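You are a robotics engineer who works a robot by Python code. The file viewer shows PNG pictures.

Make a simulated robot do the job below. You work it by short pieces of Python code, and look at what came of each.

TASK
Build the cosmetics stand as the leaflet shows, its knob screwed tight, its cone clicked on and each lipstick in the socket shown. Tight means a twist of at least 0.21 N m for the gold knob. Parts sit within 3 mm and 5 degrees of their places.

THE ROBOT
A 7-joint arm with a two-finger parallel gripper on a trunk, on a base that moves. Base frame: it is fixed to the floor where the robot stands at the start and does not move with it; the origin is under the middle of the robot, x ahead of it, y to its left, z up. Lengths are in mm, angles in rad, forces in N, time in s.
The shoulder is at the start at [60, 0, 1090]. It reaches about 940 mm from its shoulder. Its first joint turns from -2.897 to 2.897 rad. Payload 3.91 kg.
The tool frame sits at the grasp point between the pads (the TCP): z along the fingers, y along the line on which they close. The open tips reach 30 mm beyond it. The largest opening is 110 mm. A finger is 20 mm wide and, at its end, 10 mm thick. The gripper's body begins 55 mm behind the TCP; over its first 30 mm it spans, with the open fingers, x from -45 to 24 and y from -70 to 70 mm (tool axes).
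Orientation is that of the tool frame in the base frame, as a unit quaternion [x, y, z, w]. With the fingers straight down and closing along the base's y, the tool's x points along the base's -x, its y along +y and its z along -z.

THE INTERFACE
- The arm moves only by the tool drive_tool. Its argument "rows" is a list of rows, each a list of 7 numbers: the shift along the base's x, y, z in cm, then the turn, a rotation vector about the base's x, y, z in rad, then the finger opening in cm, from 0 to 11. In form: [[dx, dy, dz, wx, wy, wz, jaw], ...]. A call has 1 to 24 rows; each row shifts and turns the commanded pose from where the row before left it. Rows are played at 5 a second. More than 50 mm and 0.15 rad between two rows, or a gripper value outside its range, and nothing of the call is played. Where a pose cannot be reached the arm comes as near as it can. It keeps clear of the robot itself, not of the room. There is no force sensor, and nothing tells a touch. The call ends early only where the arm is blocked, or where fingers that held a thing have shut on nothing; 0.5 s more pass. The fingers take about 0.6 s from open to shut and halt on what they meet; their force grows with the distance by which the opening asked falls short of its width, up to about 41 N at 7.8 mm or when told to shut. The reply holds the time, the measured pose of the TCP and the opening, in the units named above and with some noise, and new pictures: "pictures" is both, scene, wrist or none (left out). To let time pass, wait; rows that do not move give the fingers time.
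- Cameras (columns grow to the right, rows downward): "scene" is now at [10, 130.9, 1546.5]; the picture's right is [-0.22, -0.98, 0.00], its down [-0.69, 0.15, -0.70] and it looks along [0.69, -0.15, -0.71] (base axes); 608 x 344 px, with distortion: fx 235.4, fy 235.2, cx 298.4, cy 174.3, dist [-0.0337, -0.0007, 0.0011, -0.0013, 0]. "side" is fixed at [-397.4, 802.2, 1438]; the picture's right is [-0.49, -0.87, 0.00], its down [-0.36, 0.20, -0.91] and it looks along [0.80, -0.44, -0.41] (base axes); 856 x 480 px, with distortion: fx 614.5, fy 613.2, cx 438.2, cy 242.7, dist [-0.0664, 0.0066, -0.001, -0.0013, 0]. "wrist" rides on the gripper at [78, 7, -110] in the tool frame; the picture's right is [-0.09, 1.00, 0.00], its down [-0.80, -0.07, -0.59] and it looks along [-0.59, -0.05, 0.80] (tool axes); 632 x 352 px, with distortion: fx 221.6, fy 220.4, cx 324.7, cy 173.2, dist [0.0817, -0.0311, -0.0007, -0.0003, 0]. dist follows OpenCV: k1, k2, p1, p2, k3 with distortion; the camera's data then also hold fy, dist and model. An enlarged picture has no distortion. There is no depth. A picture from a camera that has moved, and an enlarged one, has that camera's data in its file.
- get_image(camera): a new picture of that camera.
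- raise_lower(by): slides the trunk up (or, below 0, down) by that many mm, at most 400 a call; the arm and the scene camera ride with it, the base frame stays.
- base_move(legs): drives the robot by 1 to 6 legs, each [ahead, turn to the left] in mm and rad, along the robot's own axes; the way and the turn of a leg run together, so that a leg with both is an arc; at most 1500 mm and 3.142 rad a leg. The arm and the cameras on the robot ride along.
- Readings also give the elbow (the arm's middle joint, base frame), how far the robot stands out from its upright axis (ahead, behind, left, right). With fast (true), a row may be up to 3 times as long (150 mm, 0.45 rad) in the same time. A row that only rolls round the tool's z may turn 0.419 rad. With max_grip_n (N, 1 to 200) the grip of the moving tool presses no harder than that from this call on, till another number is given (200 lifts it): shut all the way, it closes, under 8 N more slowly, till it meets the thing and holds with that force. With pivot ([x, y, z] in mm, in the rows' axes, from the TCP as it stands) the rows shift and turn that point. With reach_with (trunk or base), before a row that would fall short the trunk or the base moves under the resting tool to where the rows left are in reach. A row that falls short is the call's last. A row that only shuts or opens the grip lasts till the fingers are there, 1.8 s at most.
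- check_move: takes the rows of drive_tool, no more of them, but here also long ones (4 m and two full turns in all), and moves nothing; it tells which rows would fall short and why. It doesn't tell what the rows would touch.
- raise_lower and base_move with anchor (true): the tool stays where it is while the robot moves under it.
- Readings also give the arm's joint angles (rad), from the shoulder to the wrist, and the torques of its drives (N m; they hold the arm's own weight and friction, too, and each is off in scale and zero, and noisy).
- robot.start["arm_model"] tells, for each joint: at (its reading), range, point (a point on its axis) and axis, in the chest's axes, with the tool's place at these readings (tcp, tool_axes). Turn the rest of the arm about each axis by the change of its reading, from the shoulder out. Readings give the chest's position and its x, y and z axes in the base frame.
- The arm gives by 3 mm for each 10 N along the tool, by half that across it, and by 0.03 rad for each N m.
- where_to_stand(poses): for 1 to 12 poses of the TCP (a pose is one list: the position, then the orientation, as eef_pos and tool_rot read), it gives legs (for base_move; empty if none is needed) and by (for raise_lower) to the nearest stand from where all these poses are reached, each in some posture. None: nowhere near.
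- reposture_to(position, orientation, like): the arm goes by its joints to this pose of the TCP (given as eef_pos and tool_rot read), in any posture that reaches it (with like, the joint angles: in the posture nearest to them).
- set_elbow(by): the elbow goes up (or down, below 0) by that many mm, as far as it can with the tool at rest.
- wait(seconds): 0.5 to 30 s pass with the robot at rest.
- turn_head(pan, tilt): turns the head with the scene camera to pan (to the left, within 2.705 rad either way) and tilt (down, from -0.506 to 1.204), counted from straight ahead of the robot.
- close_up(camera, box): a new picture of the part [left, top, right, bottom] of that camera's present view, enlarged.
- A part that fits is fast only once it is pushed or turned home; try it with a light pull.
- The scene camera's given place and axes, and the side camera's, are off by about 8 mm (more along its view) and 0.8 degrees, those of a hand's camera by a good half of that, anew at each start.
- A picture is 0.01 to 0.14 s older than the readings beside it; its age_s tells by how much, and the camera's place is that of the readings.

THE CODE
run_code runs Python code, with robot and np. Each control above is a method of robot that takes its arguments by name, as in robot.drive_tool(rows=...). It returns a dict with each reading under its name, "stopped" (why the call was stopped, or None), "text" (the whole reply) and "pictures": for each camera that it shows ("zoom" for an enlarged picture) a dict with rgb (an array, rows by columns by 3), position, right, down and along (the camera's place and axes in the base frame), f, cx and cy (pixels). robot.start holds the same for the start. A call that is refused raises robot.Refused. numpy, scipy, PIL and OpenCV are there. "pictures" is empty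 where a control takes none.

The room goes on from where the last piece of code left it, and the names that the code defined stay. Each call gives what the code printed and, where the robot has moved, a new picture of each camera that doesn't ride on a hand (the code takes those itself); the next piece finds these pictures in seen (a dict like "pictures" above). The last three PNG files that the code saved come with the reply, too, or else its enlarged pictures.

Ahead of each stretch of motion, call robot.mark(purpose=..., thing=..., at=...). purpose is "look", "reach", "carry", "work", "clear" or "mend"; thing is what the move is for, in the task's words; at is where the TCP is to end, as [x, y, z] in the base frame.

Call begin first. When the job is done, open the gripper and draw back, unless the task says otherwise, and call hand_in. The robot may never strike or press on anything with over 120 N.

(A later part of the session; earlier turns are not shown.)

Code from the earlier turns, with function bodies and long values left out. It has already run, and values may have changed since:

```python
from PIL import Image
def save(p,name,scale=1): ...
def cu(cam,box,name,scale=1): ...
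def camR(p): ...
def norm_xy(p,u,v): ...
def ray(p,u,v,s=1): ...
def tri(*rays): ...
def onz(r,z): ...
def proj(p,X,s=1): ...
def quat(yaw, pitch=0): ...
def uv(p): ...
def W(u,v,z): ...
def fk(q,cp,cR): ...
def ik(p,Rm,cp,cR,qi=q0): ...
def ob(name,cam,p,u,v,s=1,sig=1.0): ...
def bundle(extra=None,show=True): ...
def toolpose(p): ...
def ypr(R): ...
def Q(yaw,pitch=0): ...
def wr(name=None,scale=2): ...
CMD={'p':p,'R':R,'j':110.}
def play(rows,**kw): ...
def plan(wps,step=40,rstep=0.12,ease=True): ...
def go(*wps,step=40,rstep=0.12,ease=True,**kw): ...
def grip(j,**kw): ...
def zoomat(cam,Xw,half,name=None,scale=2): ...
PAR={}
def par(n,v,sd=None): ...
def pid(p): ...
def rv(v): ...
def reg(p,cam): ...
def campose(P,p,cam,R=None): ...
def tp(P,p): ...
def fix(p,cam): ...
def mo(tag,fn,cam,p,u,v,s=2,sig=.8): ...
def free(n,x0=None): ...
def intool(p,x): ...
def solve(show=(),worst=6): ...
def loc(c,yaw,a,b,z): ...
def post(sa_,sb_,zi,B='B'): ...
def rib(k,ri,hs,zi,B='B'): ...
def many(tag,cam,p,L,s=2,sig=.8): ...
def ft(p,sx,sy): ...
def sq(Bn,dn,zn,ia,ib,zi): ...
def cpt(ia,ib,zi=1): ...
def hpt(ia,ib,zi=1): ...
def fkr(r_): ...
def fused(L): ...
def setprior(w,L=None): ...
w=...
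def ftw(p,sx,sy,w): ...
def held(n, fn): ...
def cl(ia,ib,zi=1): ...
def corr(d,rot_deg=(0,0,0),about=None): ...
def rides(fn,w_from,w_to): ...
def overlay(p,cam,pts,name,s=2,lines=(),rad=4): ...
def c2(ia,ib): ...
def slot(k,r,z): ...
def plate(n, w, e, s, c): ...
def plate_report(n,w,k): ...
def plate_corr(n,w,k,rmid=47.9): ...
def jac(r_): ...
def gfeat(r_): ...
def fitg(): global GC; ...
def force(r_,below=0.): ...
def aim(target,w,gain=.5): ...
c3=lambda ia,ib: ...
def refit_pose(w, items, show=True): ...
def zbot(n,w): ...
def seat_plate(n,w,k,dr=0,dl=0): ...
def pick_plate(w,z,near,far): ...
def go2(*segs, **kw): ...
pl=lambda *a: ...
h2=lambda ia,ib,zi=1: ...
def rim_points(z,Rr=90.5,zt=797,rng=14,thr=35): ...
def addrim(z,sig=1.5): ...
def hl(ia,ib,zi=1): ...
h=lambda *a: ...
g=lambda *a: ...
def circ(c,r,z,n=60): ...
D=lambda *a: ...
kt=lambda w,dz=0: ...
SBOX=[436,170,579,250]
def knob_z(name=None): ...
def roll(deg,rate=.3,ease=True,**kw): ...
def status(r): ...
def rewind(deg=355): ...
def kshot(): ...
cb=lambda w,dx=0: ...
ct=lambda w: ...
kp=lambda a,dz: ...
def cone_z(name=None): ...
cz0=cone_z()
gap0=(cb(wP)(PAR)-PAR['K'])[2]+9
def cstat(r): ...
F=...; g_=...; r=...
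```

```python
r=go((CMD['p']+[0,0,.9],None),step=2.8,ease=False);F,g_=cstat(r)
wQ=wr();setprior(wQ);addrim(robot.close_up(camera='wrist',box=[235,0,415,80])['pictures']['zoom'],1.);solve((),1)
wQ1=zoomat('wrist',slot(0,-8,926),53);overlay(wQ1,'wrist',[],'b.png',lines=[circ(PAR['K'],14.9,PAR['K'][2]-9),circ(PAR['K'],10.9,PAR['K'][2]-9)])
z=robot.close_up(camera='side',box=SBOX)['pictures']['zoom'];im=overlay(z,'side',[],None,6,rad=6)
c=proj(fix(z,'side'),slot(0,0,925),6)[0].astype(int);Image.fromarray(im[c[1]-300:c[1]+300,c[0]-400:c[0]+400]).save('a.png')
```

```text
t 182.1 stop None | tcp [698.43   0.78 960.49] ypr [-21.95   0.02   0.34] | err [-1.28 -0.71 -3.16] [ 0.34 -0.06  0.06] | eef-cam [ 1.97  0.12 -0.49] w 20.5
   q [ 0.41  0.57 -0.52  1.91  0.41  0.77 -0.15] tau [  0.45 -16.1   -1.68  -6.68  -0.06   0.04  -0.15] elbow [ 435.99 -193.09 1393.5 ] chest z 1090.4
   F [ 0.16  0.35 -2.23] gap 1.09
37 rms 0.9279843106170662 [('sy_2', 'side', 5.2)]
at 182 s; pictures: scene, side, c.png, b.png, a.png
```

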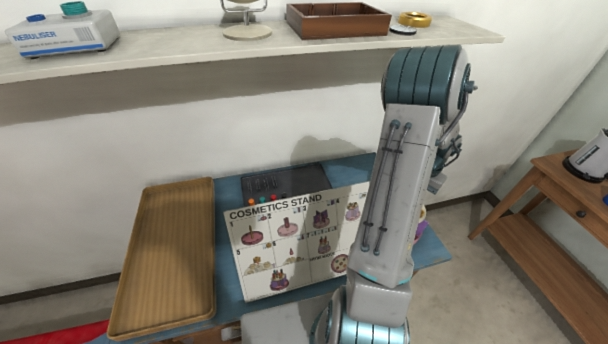

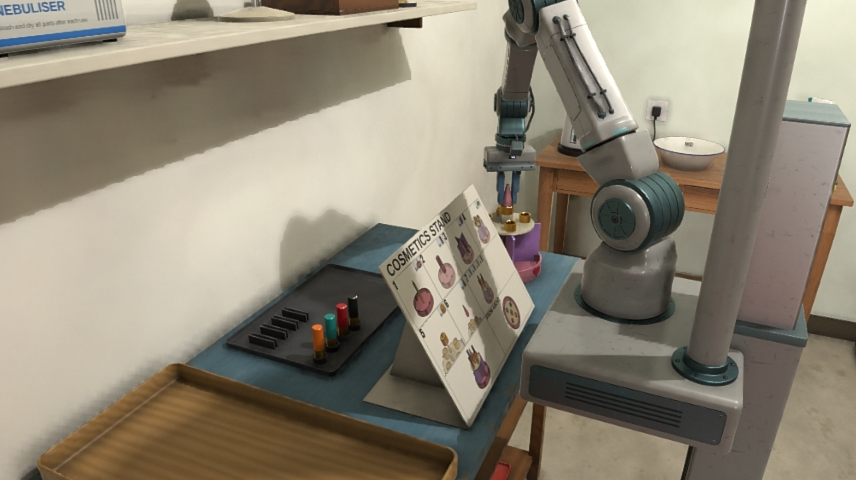

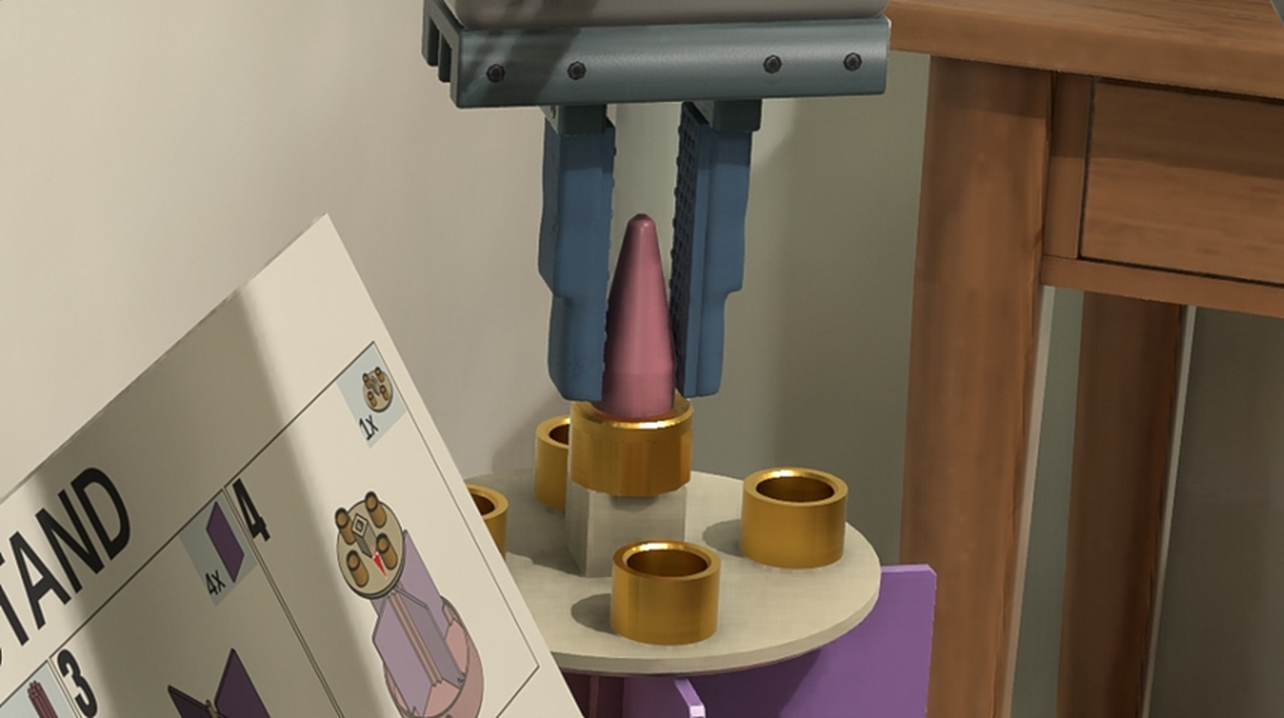

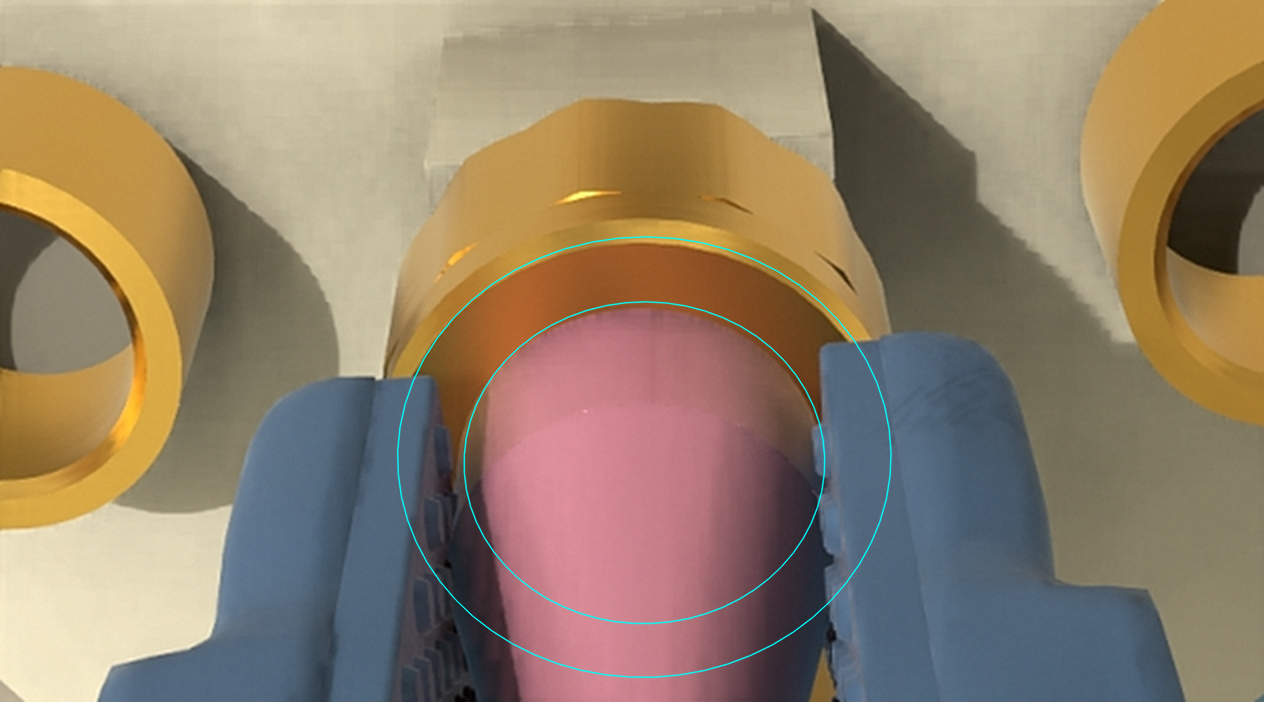

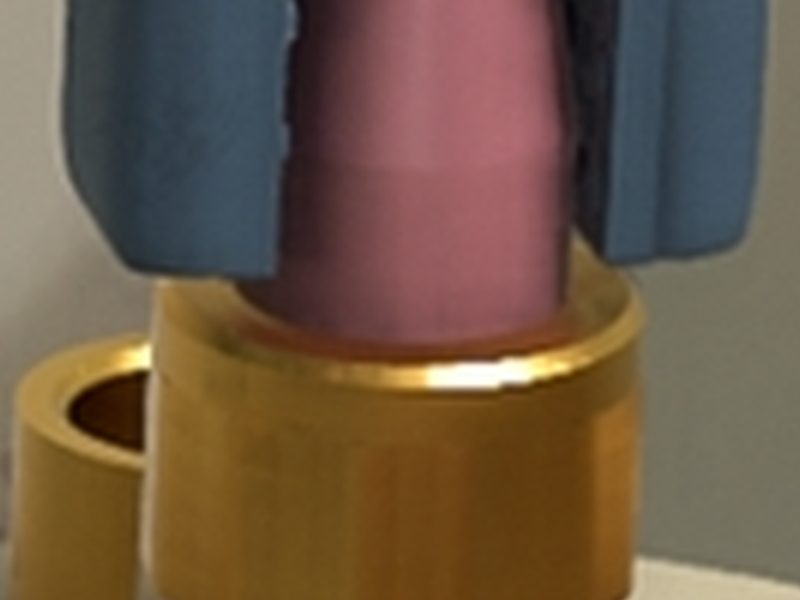

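```python
robot.mark(purpose='clear',thing='cone',at=[700,1,1018])
r=grip(31)
p=CMD['p'].copy()
r=go((p+[0,0,54],None),step=26);print('cone gap',cone_z()-cz0+gap0)
def above(n,first):
    L=PAR['L'+n];robot.mark(purpose='reach',thing=n+' lipstick',at=[float(L[0]),float(L[1]),843])
    v=uv(L)[1]
    r=go(*first,(W(745,-250,985),Q(24),31),(W(752,v-55,920),Q(36)),(np.r_[L[:2],878],Q(37.7,.1)),rstep=.13)
    w=wr();setprior(w);return w
wR=above('teal',[(W(610,-405,1022),Q(-12))])
def top_centre(n,w,name=None):
    # fits the circle of the cap's outer top edge (far half) and the near chamfer
    L=PAR['L'+n];z=zoomat('wrist',L,53)
    overlay(z,'wrist',[L],name,lines=[circ(L,8.7,L[2])]);return z
zR=top_centre('teal',wR,'a.png')
zf=cu('scene',[296,238,376,284],'b.png',2)
z_=zoomat('scene',slot(0,0,880),55,'c.png',2)
```

```text
t 183.0 stop None | tcp [699.45   0.33 961.55] ypr [-21.96   0.06   0.28] | err [-0.26 -1.16 -2.1 ] [ 0.27 -0.07  0.04] | eef-cam [ 0.15 -0.43  0.15] w 31.4
   q [ 0.41  0.57 -0.52  1.9   0.41  0.77 -0.15] tau [  0.04 -15.69  -1.7   -5.98   0.02   0.09  -0.04] elbow [ 435.99 -193.09 1393.5 ] chest z 1090.5
t 184.2 stop None | tcp [ 699.85    1.51 1014.73] ypr [-22.01   0.04   0.24] | err [ 0.14  0.02 -2.92] [ 0.24 -0.04 -0.01] | eef-cam [ 0.05 -1.21 -0.43] w 31.4
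   q [ 0.35  0.49 -0.6   1.86  0.35  0.9  -0.11] tau [ -0.49 -15.41  -1.44  -6.04  -0.05   0.1   -0.08] elbow [ 419.4  -172.68 1414.6 ] chest z 1090.5
cone gap 1.4852888068560333
t 188.0 stop None | tcp [566.49 494.89 876.79] ypr [37.75 -0.21  0.16] | err [-0.19  1.06 -1.21] [-0.06  0.35  0.05] | eef-cam [-0.99 -0.39 -1.79] w 31.4
   q [-0.39  0.76 -0.2   1.76  0.24  0.65  0.03] tau [  1.32 -18.85  -0.36  -5.22   0.08   0.    -0.09] elbow [ 510.28   20.66 1338.1 ] chest z 1090.5
at 188 s; pictures: scene, side, a.png, b.png, c.png
```

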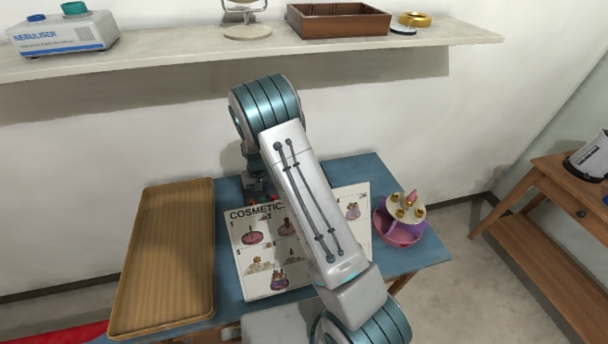

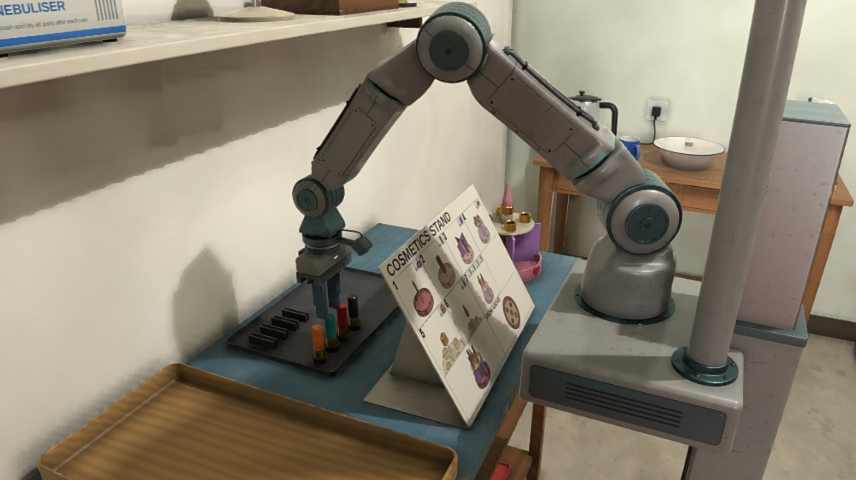

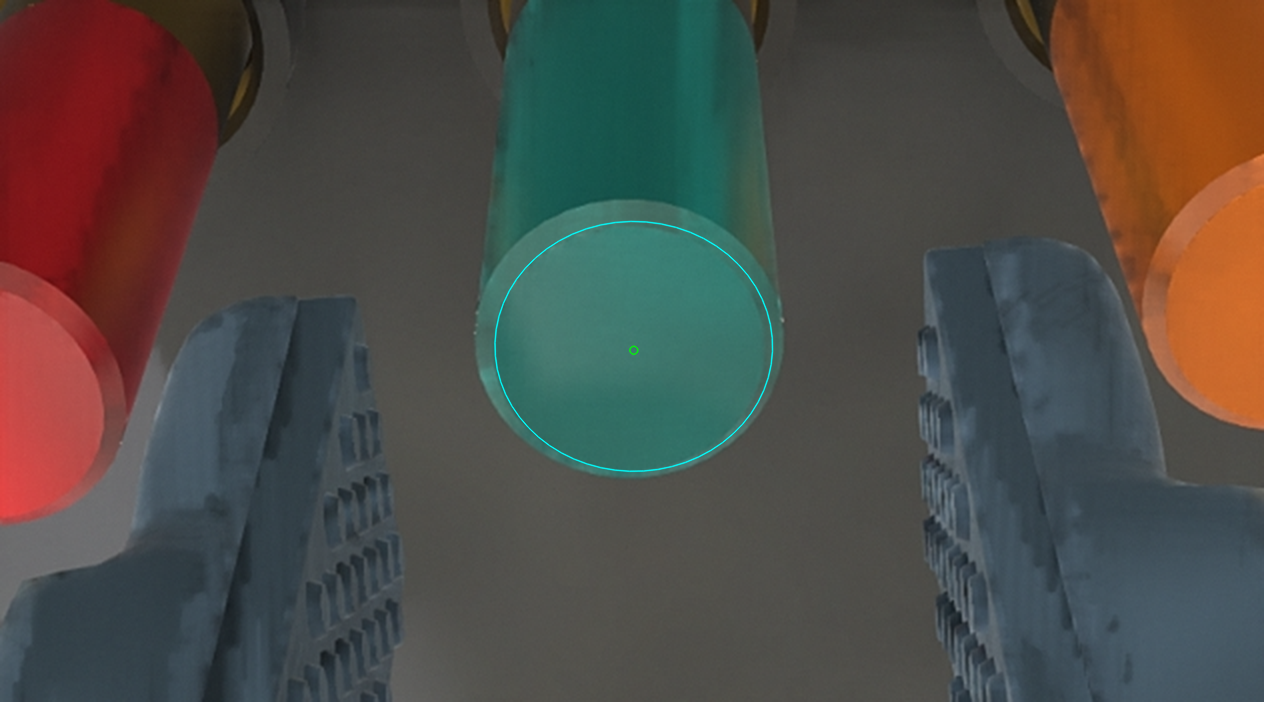

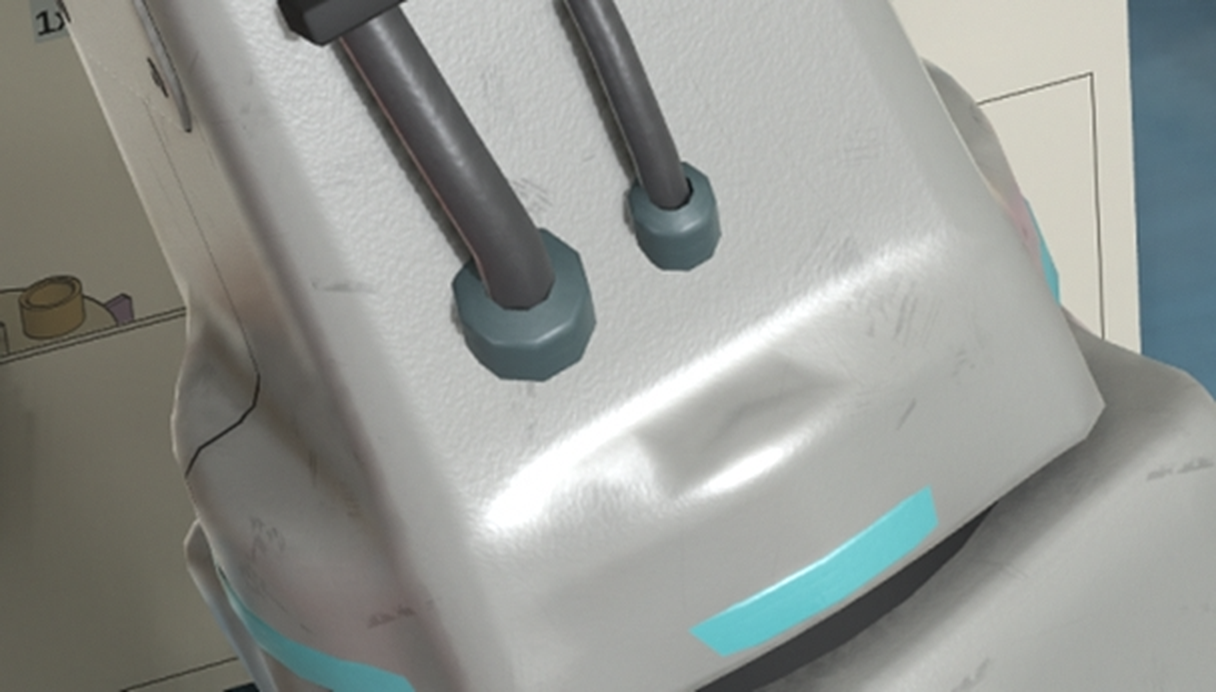

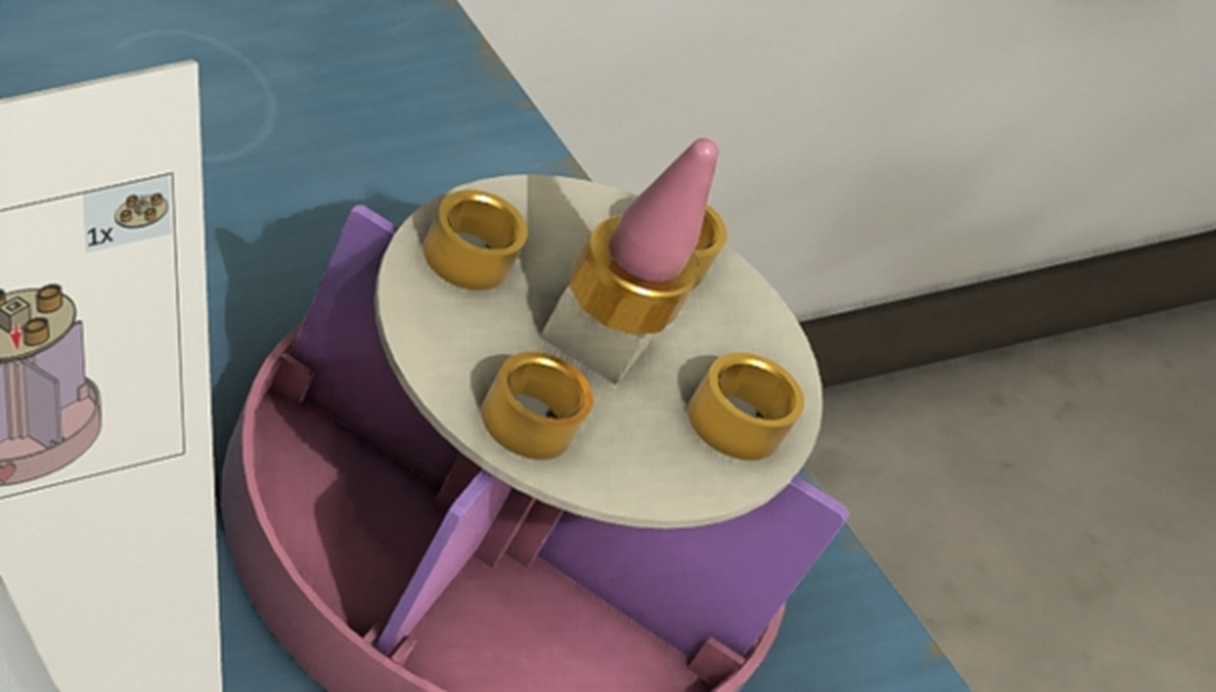

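```python
import inspect
print(CMD)
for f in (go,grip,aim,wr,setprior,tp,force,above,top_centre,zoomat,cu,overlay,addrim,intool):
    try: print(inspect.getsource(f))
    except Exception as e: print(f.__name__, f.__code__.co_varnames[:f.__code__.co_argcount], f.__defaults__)
w=wr('wA0')
print(type(w), w.keys() if isinstance(w,dict) else w)
print(tp(PAR,wR))
for k in ('Lteal','Lblack','Lorange','Lred'): print(k,PAR[k])
print(D(0,3,2)(PAR),D(3,0,2)(PAR),D(0,-3,2)(PAR),D(-3,0,2)(PAR))
```

```text
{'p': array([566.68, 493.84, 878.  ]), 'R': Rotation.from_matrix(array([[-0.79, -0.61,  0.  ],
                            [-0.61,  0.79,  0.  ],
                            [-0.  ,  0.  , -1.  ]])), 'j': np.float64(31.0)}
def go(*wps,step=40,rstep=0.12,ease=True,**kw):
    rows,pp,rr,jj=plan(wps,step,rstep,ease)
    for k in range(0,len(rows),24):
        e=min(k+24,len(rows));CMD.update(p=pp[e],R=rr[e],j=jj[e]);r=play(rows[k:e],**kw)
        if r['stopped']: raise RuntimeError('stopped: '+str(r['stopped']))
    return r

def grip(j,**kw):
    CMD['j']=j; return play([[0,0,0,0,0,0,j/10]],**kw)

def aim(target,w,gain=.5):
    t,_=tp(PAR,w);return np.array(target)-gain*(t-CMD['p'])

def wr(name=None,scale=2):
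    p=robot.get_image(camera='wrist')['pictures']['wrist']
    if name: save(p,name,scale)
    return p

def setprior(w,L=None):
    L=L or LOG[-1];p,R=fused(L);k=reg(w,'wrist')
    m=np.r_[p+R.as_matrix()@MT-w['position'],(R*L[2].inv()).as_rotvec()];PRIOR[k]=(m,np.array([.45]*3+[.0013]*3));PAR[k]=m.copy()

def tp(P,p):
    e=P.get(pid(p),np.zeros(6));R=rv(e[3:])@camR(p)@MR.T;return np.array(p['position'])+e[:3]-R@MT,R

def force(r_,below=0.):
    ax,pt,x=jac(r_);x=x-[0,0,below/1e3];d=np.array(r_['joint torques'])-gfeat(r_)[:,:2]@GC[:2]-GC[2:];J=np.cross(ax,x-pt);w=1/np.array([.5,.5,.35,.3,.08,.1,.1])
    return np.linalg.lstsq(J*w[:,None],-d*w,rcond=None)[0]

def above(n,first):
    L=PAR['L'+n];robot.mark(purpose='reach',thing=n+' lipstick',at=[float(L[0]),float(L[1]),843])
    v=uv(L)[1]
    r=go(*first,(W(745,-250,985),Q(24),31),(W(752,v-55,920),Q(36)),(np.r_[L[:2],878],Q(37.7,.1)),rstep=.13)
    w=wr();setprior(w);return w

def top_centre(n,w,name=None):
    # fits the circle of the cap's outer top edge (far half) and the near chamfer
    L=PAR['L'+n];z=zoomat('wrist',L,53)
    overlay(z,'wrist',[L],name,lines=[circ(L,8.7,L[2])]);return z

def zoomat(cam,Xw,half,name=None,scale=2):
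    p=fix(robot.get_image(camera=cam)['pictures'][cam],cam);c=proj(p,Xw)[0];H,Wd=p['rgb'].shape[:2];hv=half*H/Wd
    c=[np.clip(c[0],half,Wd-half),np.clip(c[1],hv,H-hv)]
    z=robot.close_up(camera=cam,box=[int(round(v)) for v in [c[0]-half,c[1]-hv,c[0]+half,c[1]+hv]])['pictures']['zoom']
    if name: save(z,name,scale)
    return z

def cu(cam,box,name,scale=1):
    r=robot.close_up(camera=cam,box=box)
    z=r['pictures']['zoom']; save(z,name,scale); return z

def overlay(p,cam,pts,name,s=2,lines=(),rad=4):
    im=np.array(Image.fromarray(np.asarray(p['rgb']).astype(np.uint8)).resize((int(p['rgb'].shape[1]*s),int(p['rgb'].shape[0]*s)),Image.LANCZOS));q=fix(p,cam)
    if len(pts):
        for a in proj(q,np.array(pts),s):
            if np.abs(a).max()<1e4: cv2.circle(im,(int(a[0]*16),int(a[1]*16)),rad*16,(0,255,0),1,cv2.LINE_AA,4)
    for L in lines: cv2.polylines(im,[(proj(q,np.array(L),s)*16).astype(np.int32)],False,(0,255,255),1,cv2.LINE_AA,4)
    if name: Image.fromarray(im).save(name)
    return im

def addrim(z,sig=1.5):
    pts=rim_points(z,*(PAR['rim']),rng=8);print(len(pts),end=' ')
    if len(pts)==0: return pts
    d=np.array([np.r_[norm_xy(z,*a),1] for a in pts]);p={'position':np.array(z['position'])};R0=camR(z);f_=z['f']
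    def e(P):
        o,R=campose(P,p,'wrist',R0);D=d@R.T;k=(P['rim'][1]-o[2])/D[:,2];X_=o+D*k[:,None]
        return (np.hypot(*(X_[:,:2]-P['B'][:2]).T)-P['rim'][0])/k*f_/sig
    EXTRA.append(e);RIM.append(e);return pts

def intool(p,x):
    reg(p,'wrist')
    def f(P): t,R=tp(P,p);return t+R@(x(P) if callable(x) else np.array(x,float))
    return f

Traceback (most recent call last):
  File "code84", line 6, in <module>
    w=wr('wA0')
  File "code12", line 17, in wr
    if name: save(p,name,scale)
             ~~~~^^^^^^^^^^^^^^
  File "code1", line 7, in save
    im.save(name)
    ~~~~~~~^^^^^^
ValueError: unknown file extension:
at 188 s; pictures: none, as the robot has not moved
```

```python
w=wr('wA0.png')
print(tp(PAR,wR))
for k in ('Lteal','Lblack','Lorange','Lred'): print(k,PAR[k])
print(D(0,3,2)(PAR),D(3,0,2)(PAR),D(0,-3,2)(PAR),D(-3,0,2)(PAR))
s=robot.get_image(camera='scene')['pictures']['scene'];save(s,'s.png',2)
```

```text
(array([566.28, 494.87, 876.11]), array([[-0.79, -0.61, -0.01],
       [-0.61,  0.79,  0.  ],
       [ 0.  ,  0.  , -1.  ]]))
Lteal [566.68 493.84 838.46]
Lblack [617.94 427.19 837.98]
Lorange [541.13 526.96 838.5 ]
Lred [592.38 460.56 838.45]
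[717.63  43.41 900.56] [743.15 -16.47 900.58] [683.28 -41.99 900.54] [657.76  17.89 900.52]
at 188 s; pictures: wA0.png, s.png
```

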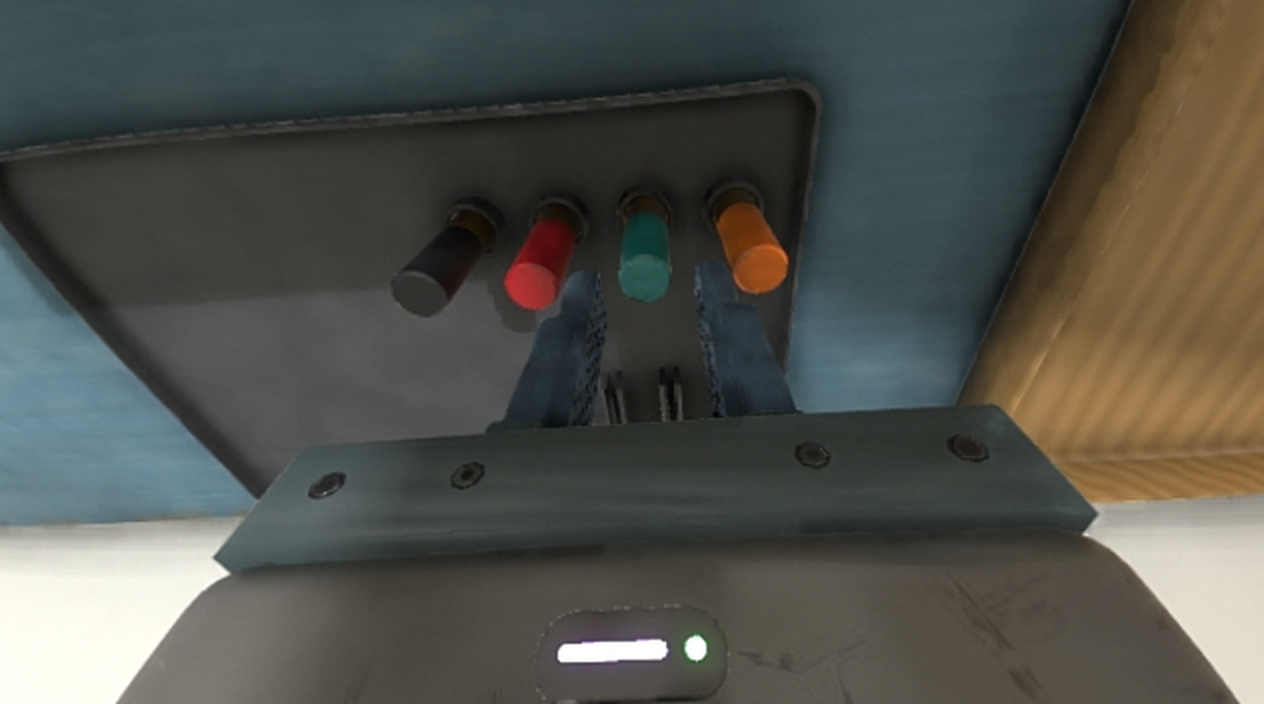

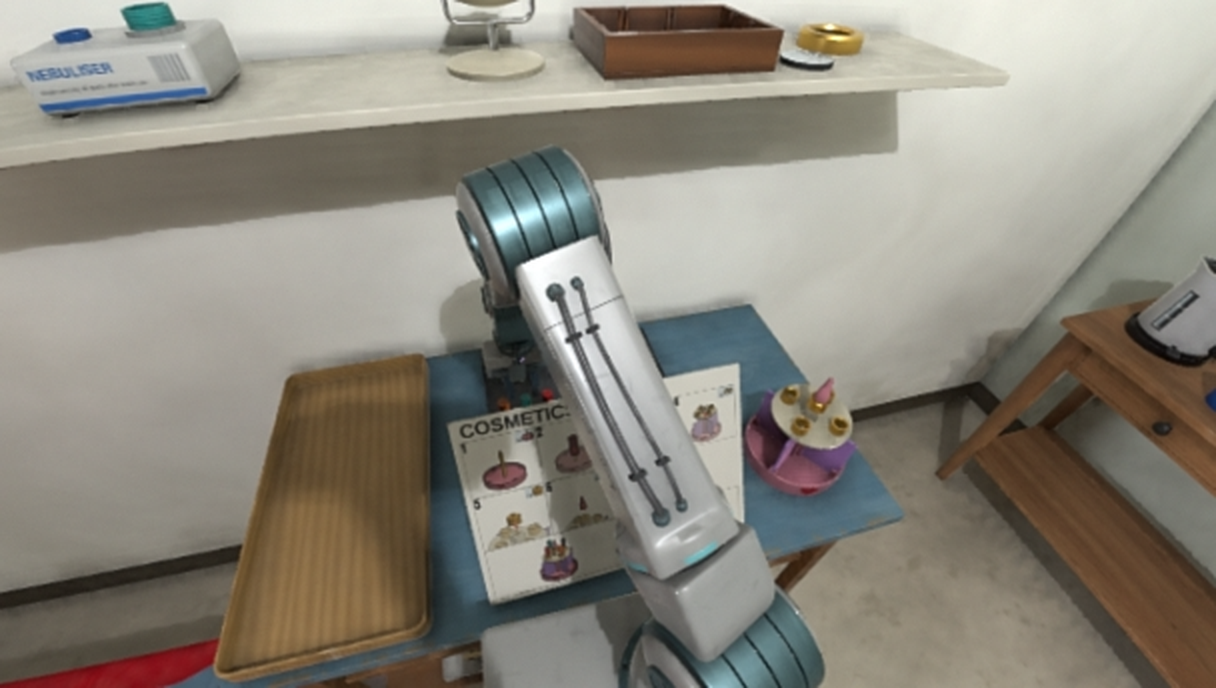

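```python
import os,glob
print(os.getcwd(),[(f,int(os.path.getmtime(f))%100000) for f in sorted(glob.glob('*.png'),key=os.path.getmtime)])
cu('scene',[235,255,315,300],'lf7.png',2)
cu('scene',[345,182,460,247],'st.png',2);
```

```text
/workdir/runs/start0 [('leaf.png', 19326), ('parts.png', 20071), ('a.png', 21352), ('b.png', 21353), ('c.png', 21354), ('wA0.png', 21385), ('s.png', 21386)]
at 188 s; pictures: lf7.png, st.png
```

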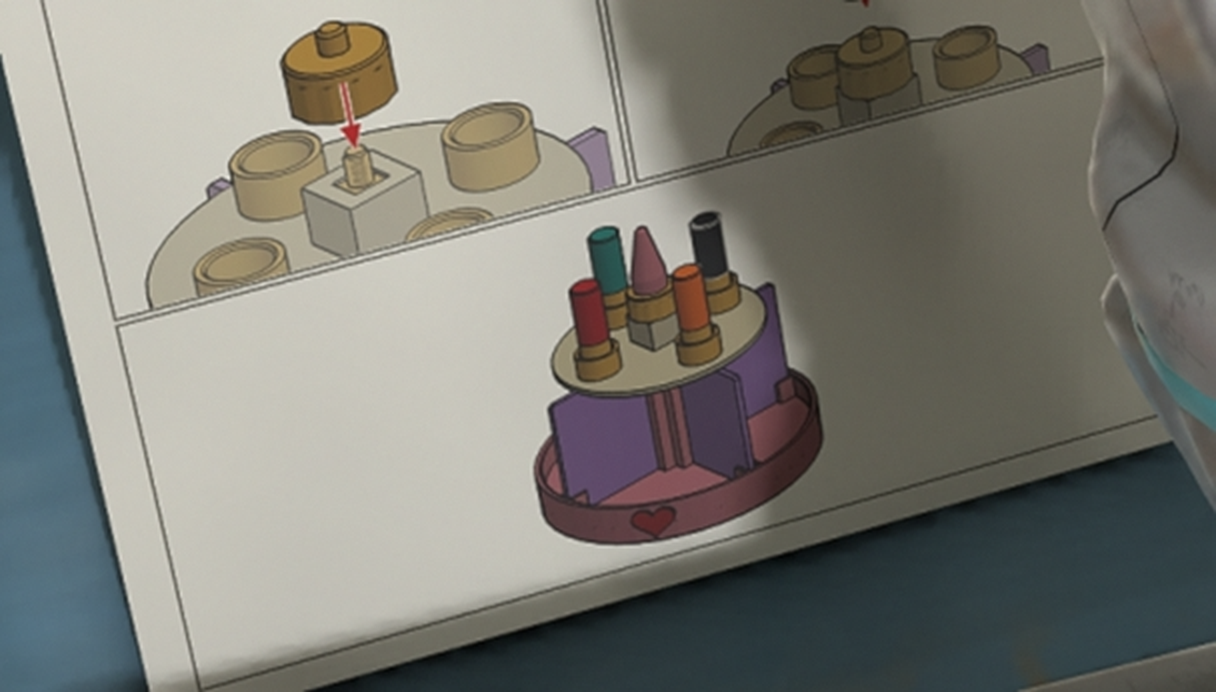

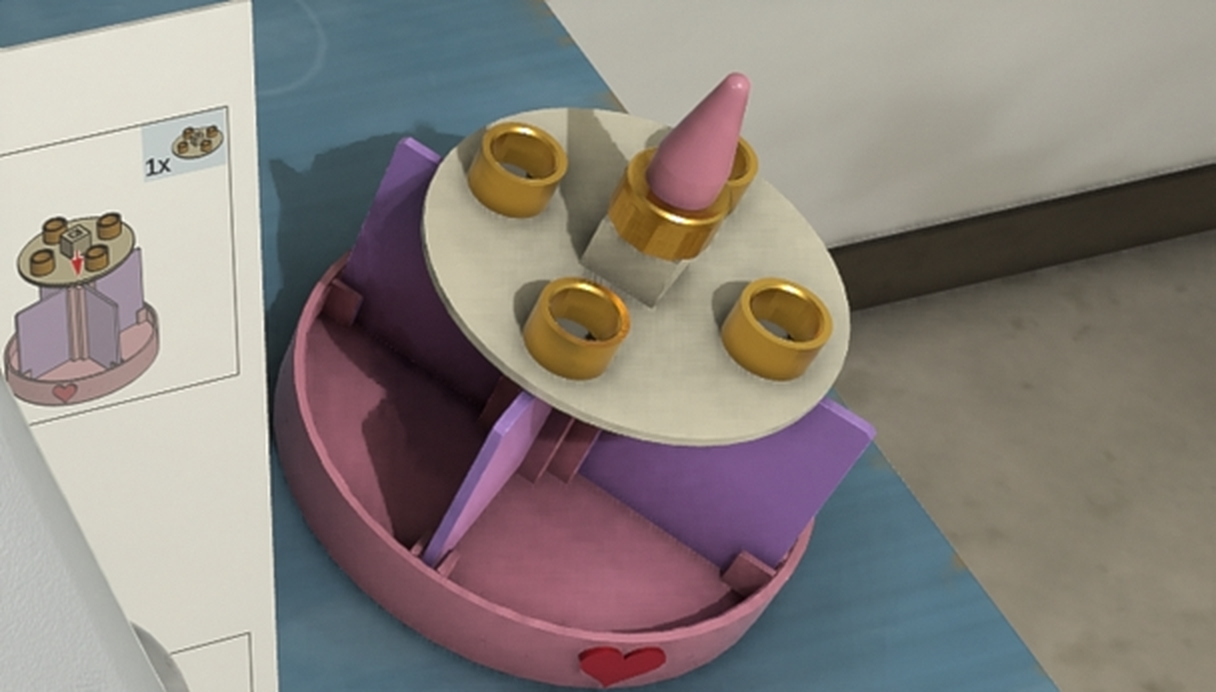

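View /workdir/runs/start0/leaf.png

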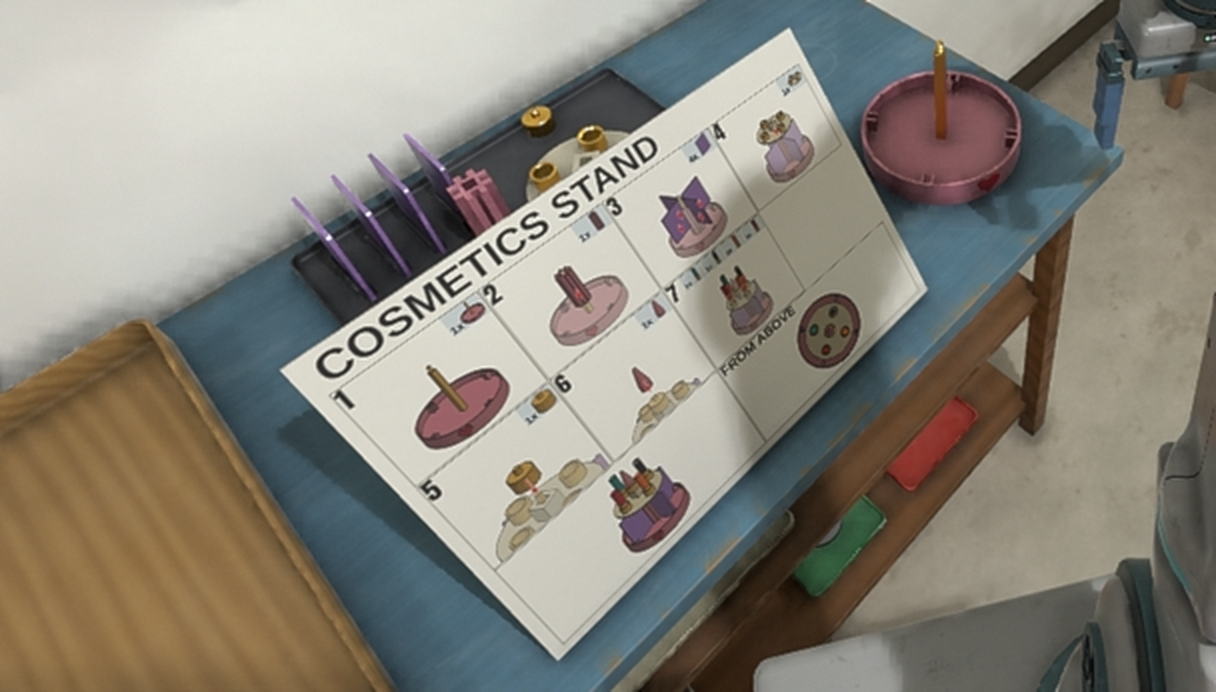

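```python
L=PAR['Lteal'];robot.mark(purpose='reach',thing='teal lipstick',at=[float(L[0]),float(L[1]),843])
a=aim([L[0],L[1],843],wR);print(a)
r=go((a,Q(37.7,.1),31),step=16)
w=wr('a.png');setprior(w);print(tp(PAR,w)[0],force(r))
r=grip(0,max_grip_n=18)
wG=wr();setprior(wG);print(tp(PAR,wG)[0],force(r))
z=zoomat('wrist',L-[0,0,20],70,'b.png')
```

```text
[566.88 493.32 843.95]
t 189.2 stop None | tcp [567.88 493.25 841.63] ypr [37.58 -0.18  0.24] | err [ 1.   -0.07 -2.32] [ 0.02  0.37 -0.12] | eef-cam [-0.88 -1.85 -0.53] w 31.4
   q [-0.37  0.83 -0.18  1.75  0.25  0.58  0.01] tau [ -0.01 -19.24  -0.54  -4.91   0.07  -0.07  -0.13] elbow [ 528.64   22.51 1318.5 ] chest z 1090.5
[567.35 492.47 841.65] [-0.16 -0.05  0.7 ]
t 190.4 stop None | tcp [567.56 494.14 842.81] ypr [37.6  -0.12  0.24] | err [ 0.68  0.82 -1.14] [ 0.05  0.32 -0.1 ] | eef-cam [-0.76 -2.24 -1.71] w 18.7
   q [-0.38  0.83 -0.18  1.75  0.25  0.58  0.01] tau [ -0.18 -19.11  -0.27  -5.13   0.     0.06  -0.12] elbow [ 528.64   22.51 1318.5 ] chest z 1090.5
[567.45 492.91 841.8 ] [0.2  0.13 0.24]
at 190 s; pictures: scene, side, a.png, b.png
```

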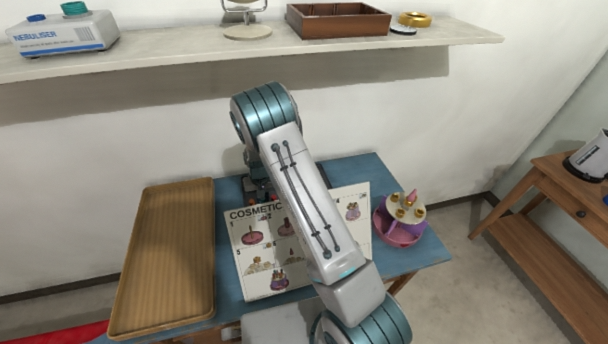

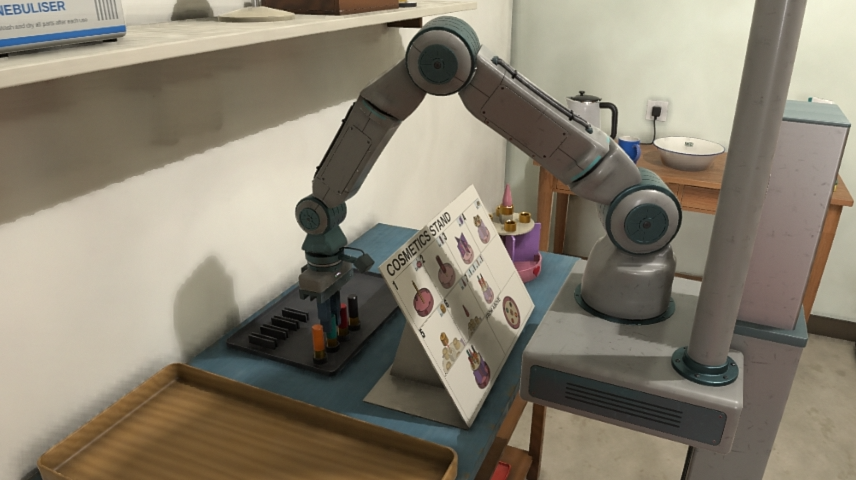

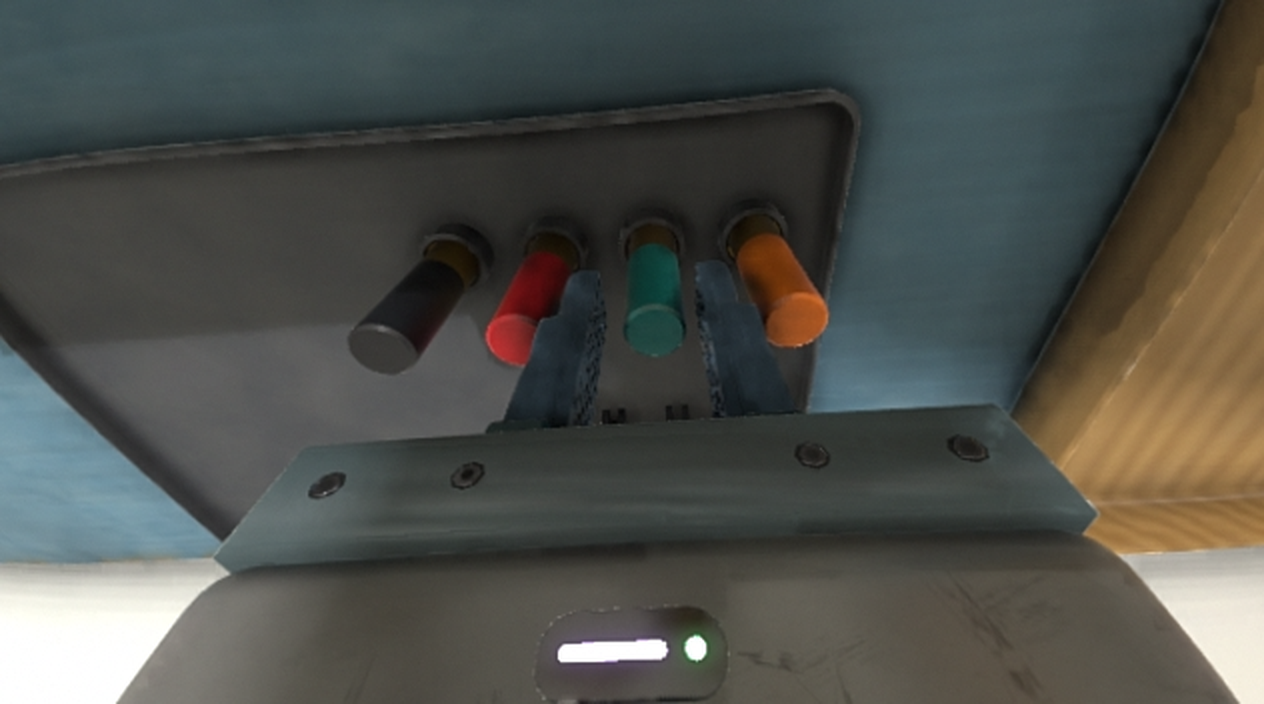

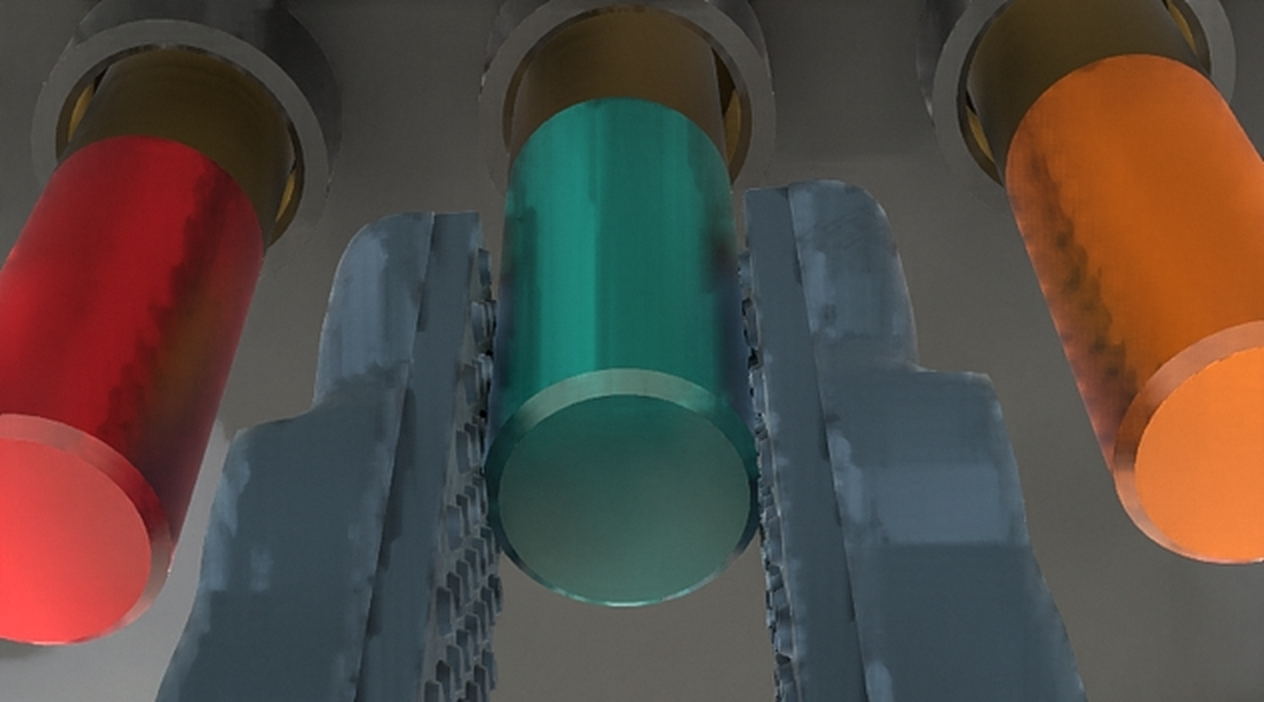

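```python
SK={'teal':D(0,3,2),'black':D(3,0,2),'orange':D(0,-3,2),'red':D(-3,0,2)}
S=SK['teal'](PAR);robot.mark(purpose='carry',thing='teal lipstick',at=[float(S[0]),float(S[1]),960])
p0=CMD['p'].copy()
r=go((p0+[-.3,.4,24],None),step=12);print(force(r))
assert np.linalg.norm(force(r))<5 and r['gripper_width']>16
r=go((p0+[0,0,92],None),(W(752,-130,990),Q(29)),(W(680,-340,1008),Q(15)),(np.r_[S[:2],989],Q(10,.1)),rstep=.13)
w=wr('a.png');setprior(w);print(tp(PAR,w)[0],S,force(r))
z=zoomat('wrist',S+[0,0,15],53,'b.png')
```

```text
t 191.5 stop None | tcp [566.53 494.21 865.24] ypr [37.6  -0.17  0.19] | err [-0.05  0.49 -2.7 ] [-0.02  0.33 -0.1 ] | eef-cam [ 1.27 -1.71 -0.54] w 18.6
   q [-0.38  0.78 -0.19  1.76  0.24  0.63  0.02] tau [ -0.29 -18.81  -0.94  -6.21   0.02   0.08  -0.05] elbow [ 517.38   19.47 1333.  ] chest z 1090.4
[-0.25  0.08 -0.96]
t 195.4 stop None | tcp [716.69  42.44 986.76] ypr [10.11 -0.25  0.04] | err [-0.94 -0.97 -2.24] [-0.02  0.35  0.11] | eef-cam [ 0.91 -1.54 -0.06] w 18.6
   q [ 0.38  0.53 -0.45  1.84  0.3   0.84 -0.53] tau [ -0.47 -15.48  -1.29  -6.37  -0.02   0.16  -0.06] elbow [ 433.63 -180.97 1399.6 ] chest z 1090.0
[717.51  41.78 986.65] [717.63  43.41 900.56] [ 0.61 -0.03 -0.62]
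at 195 s; pictures: scene, side, a.png, b.png
```

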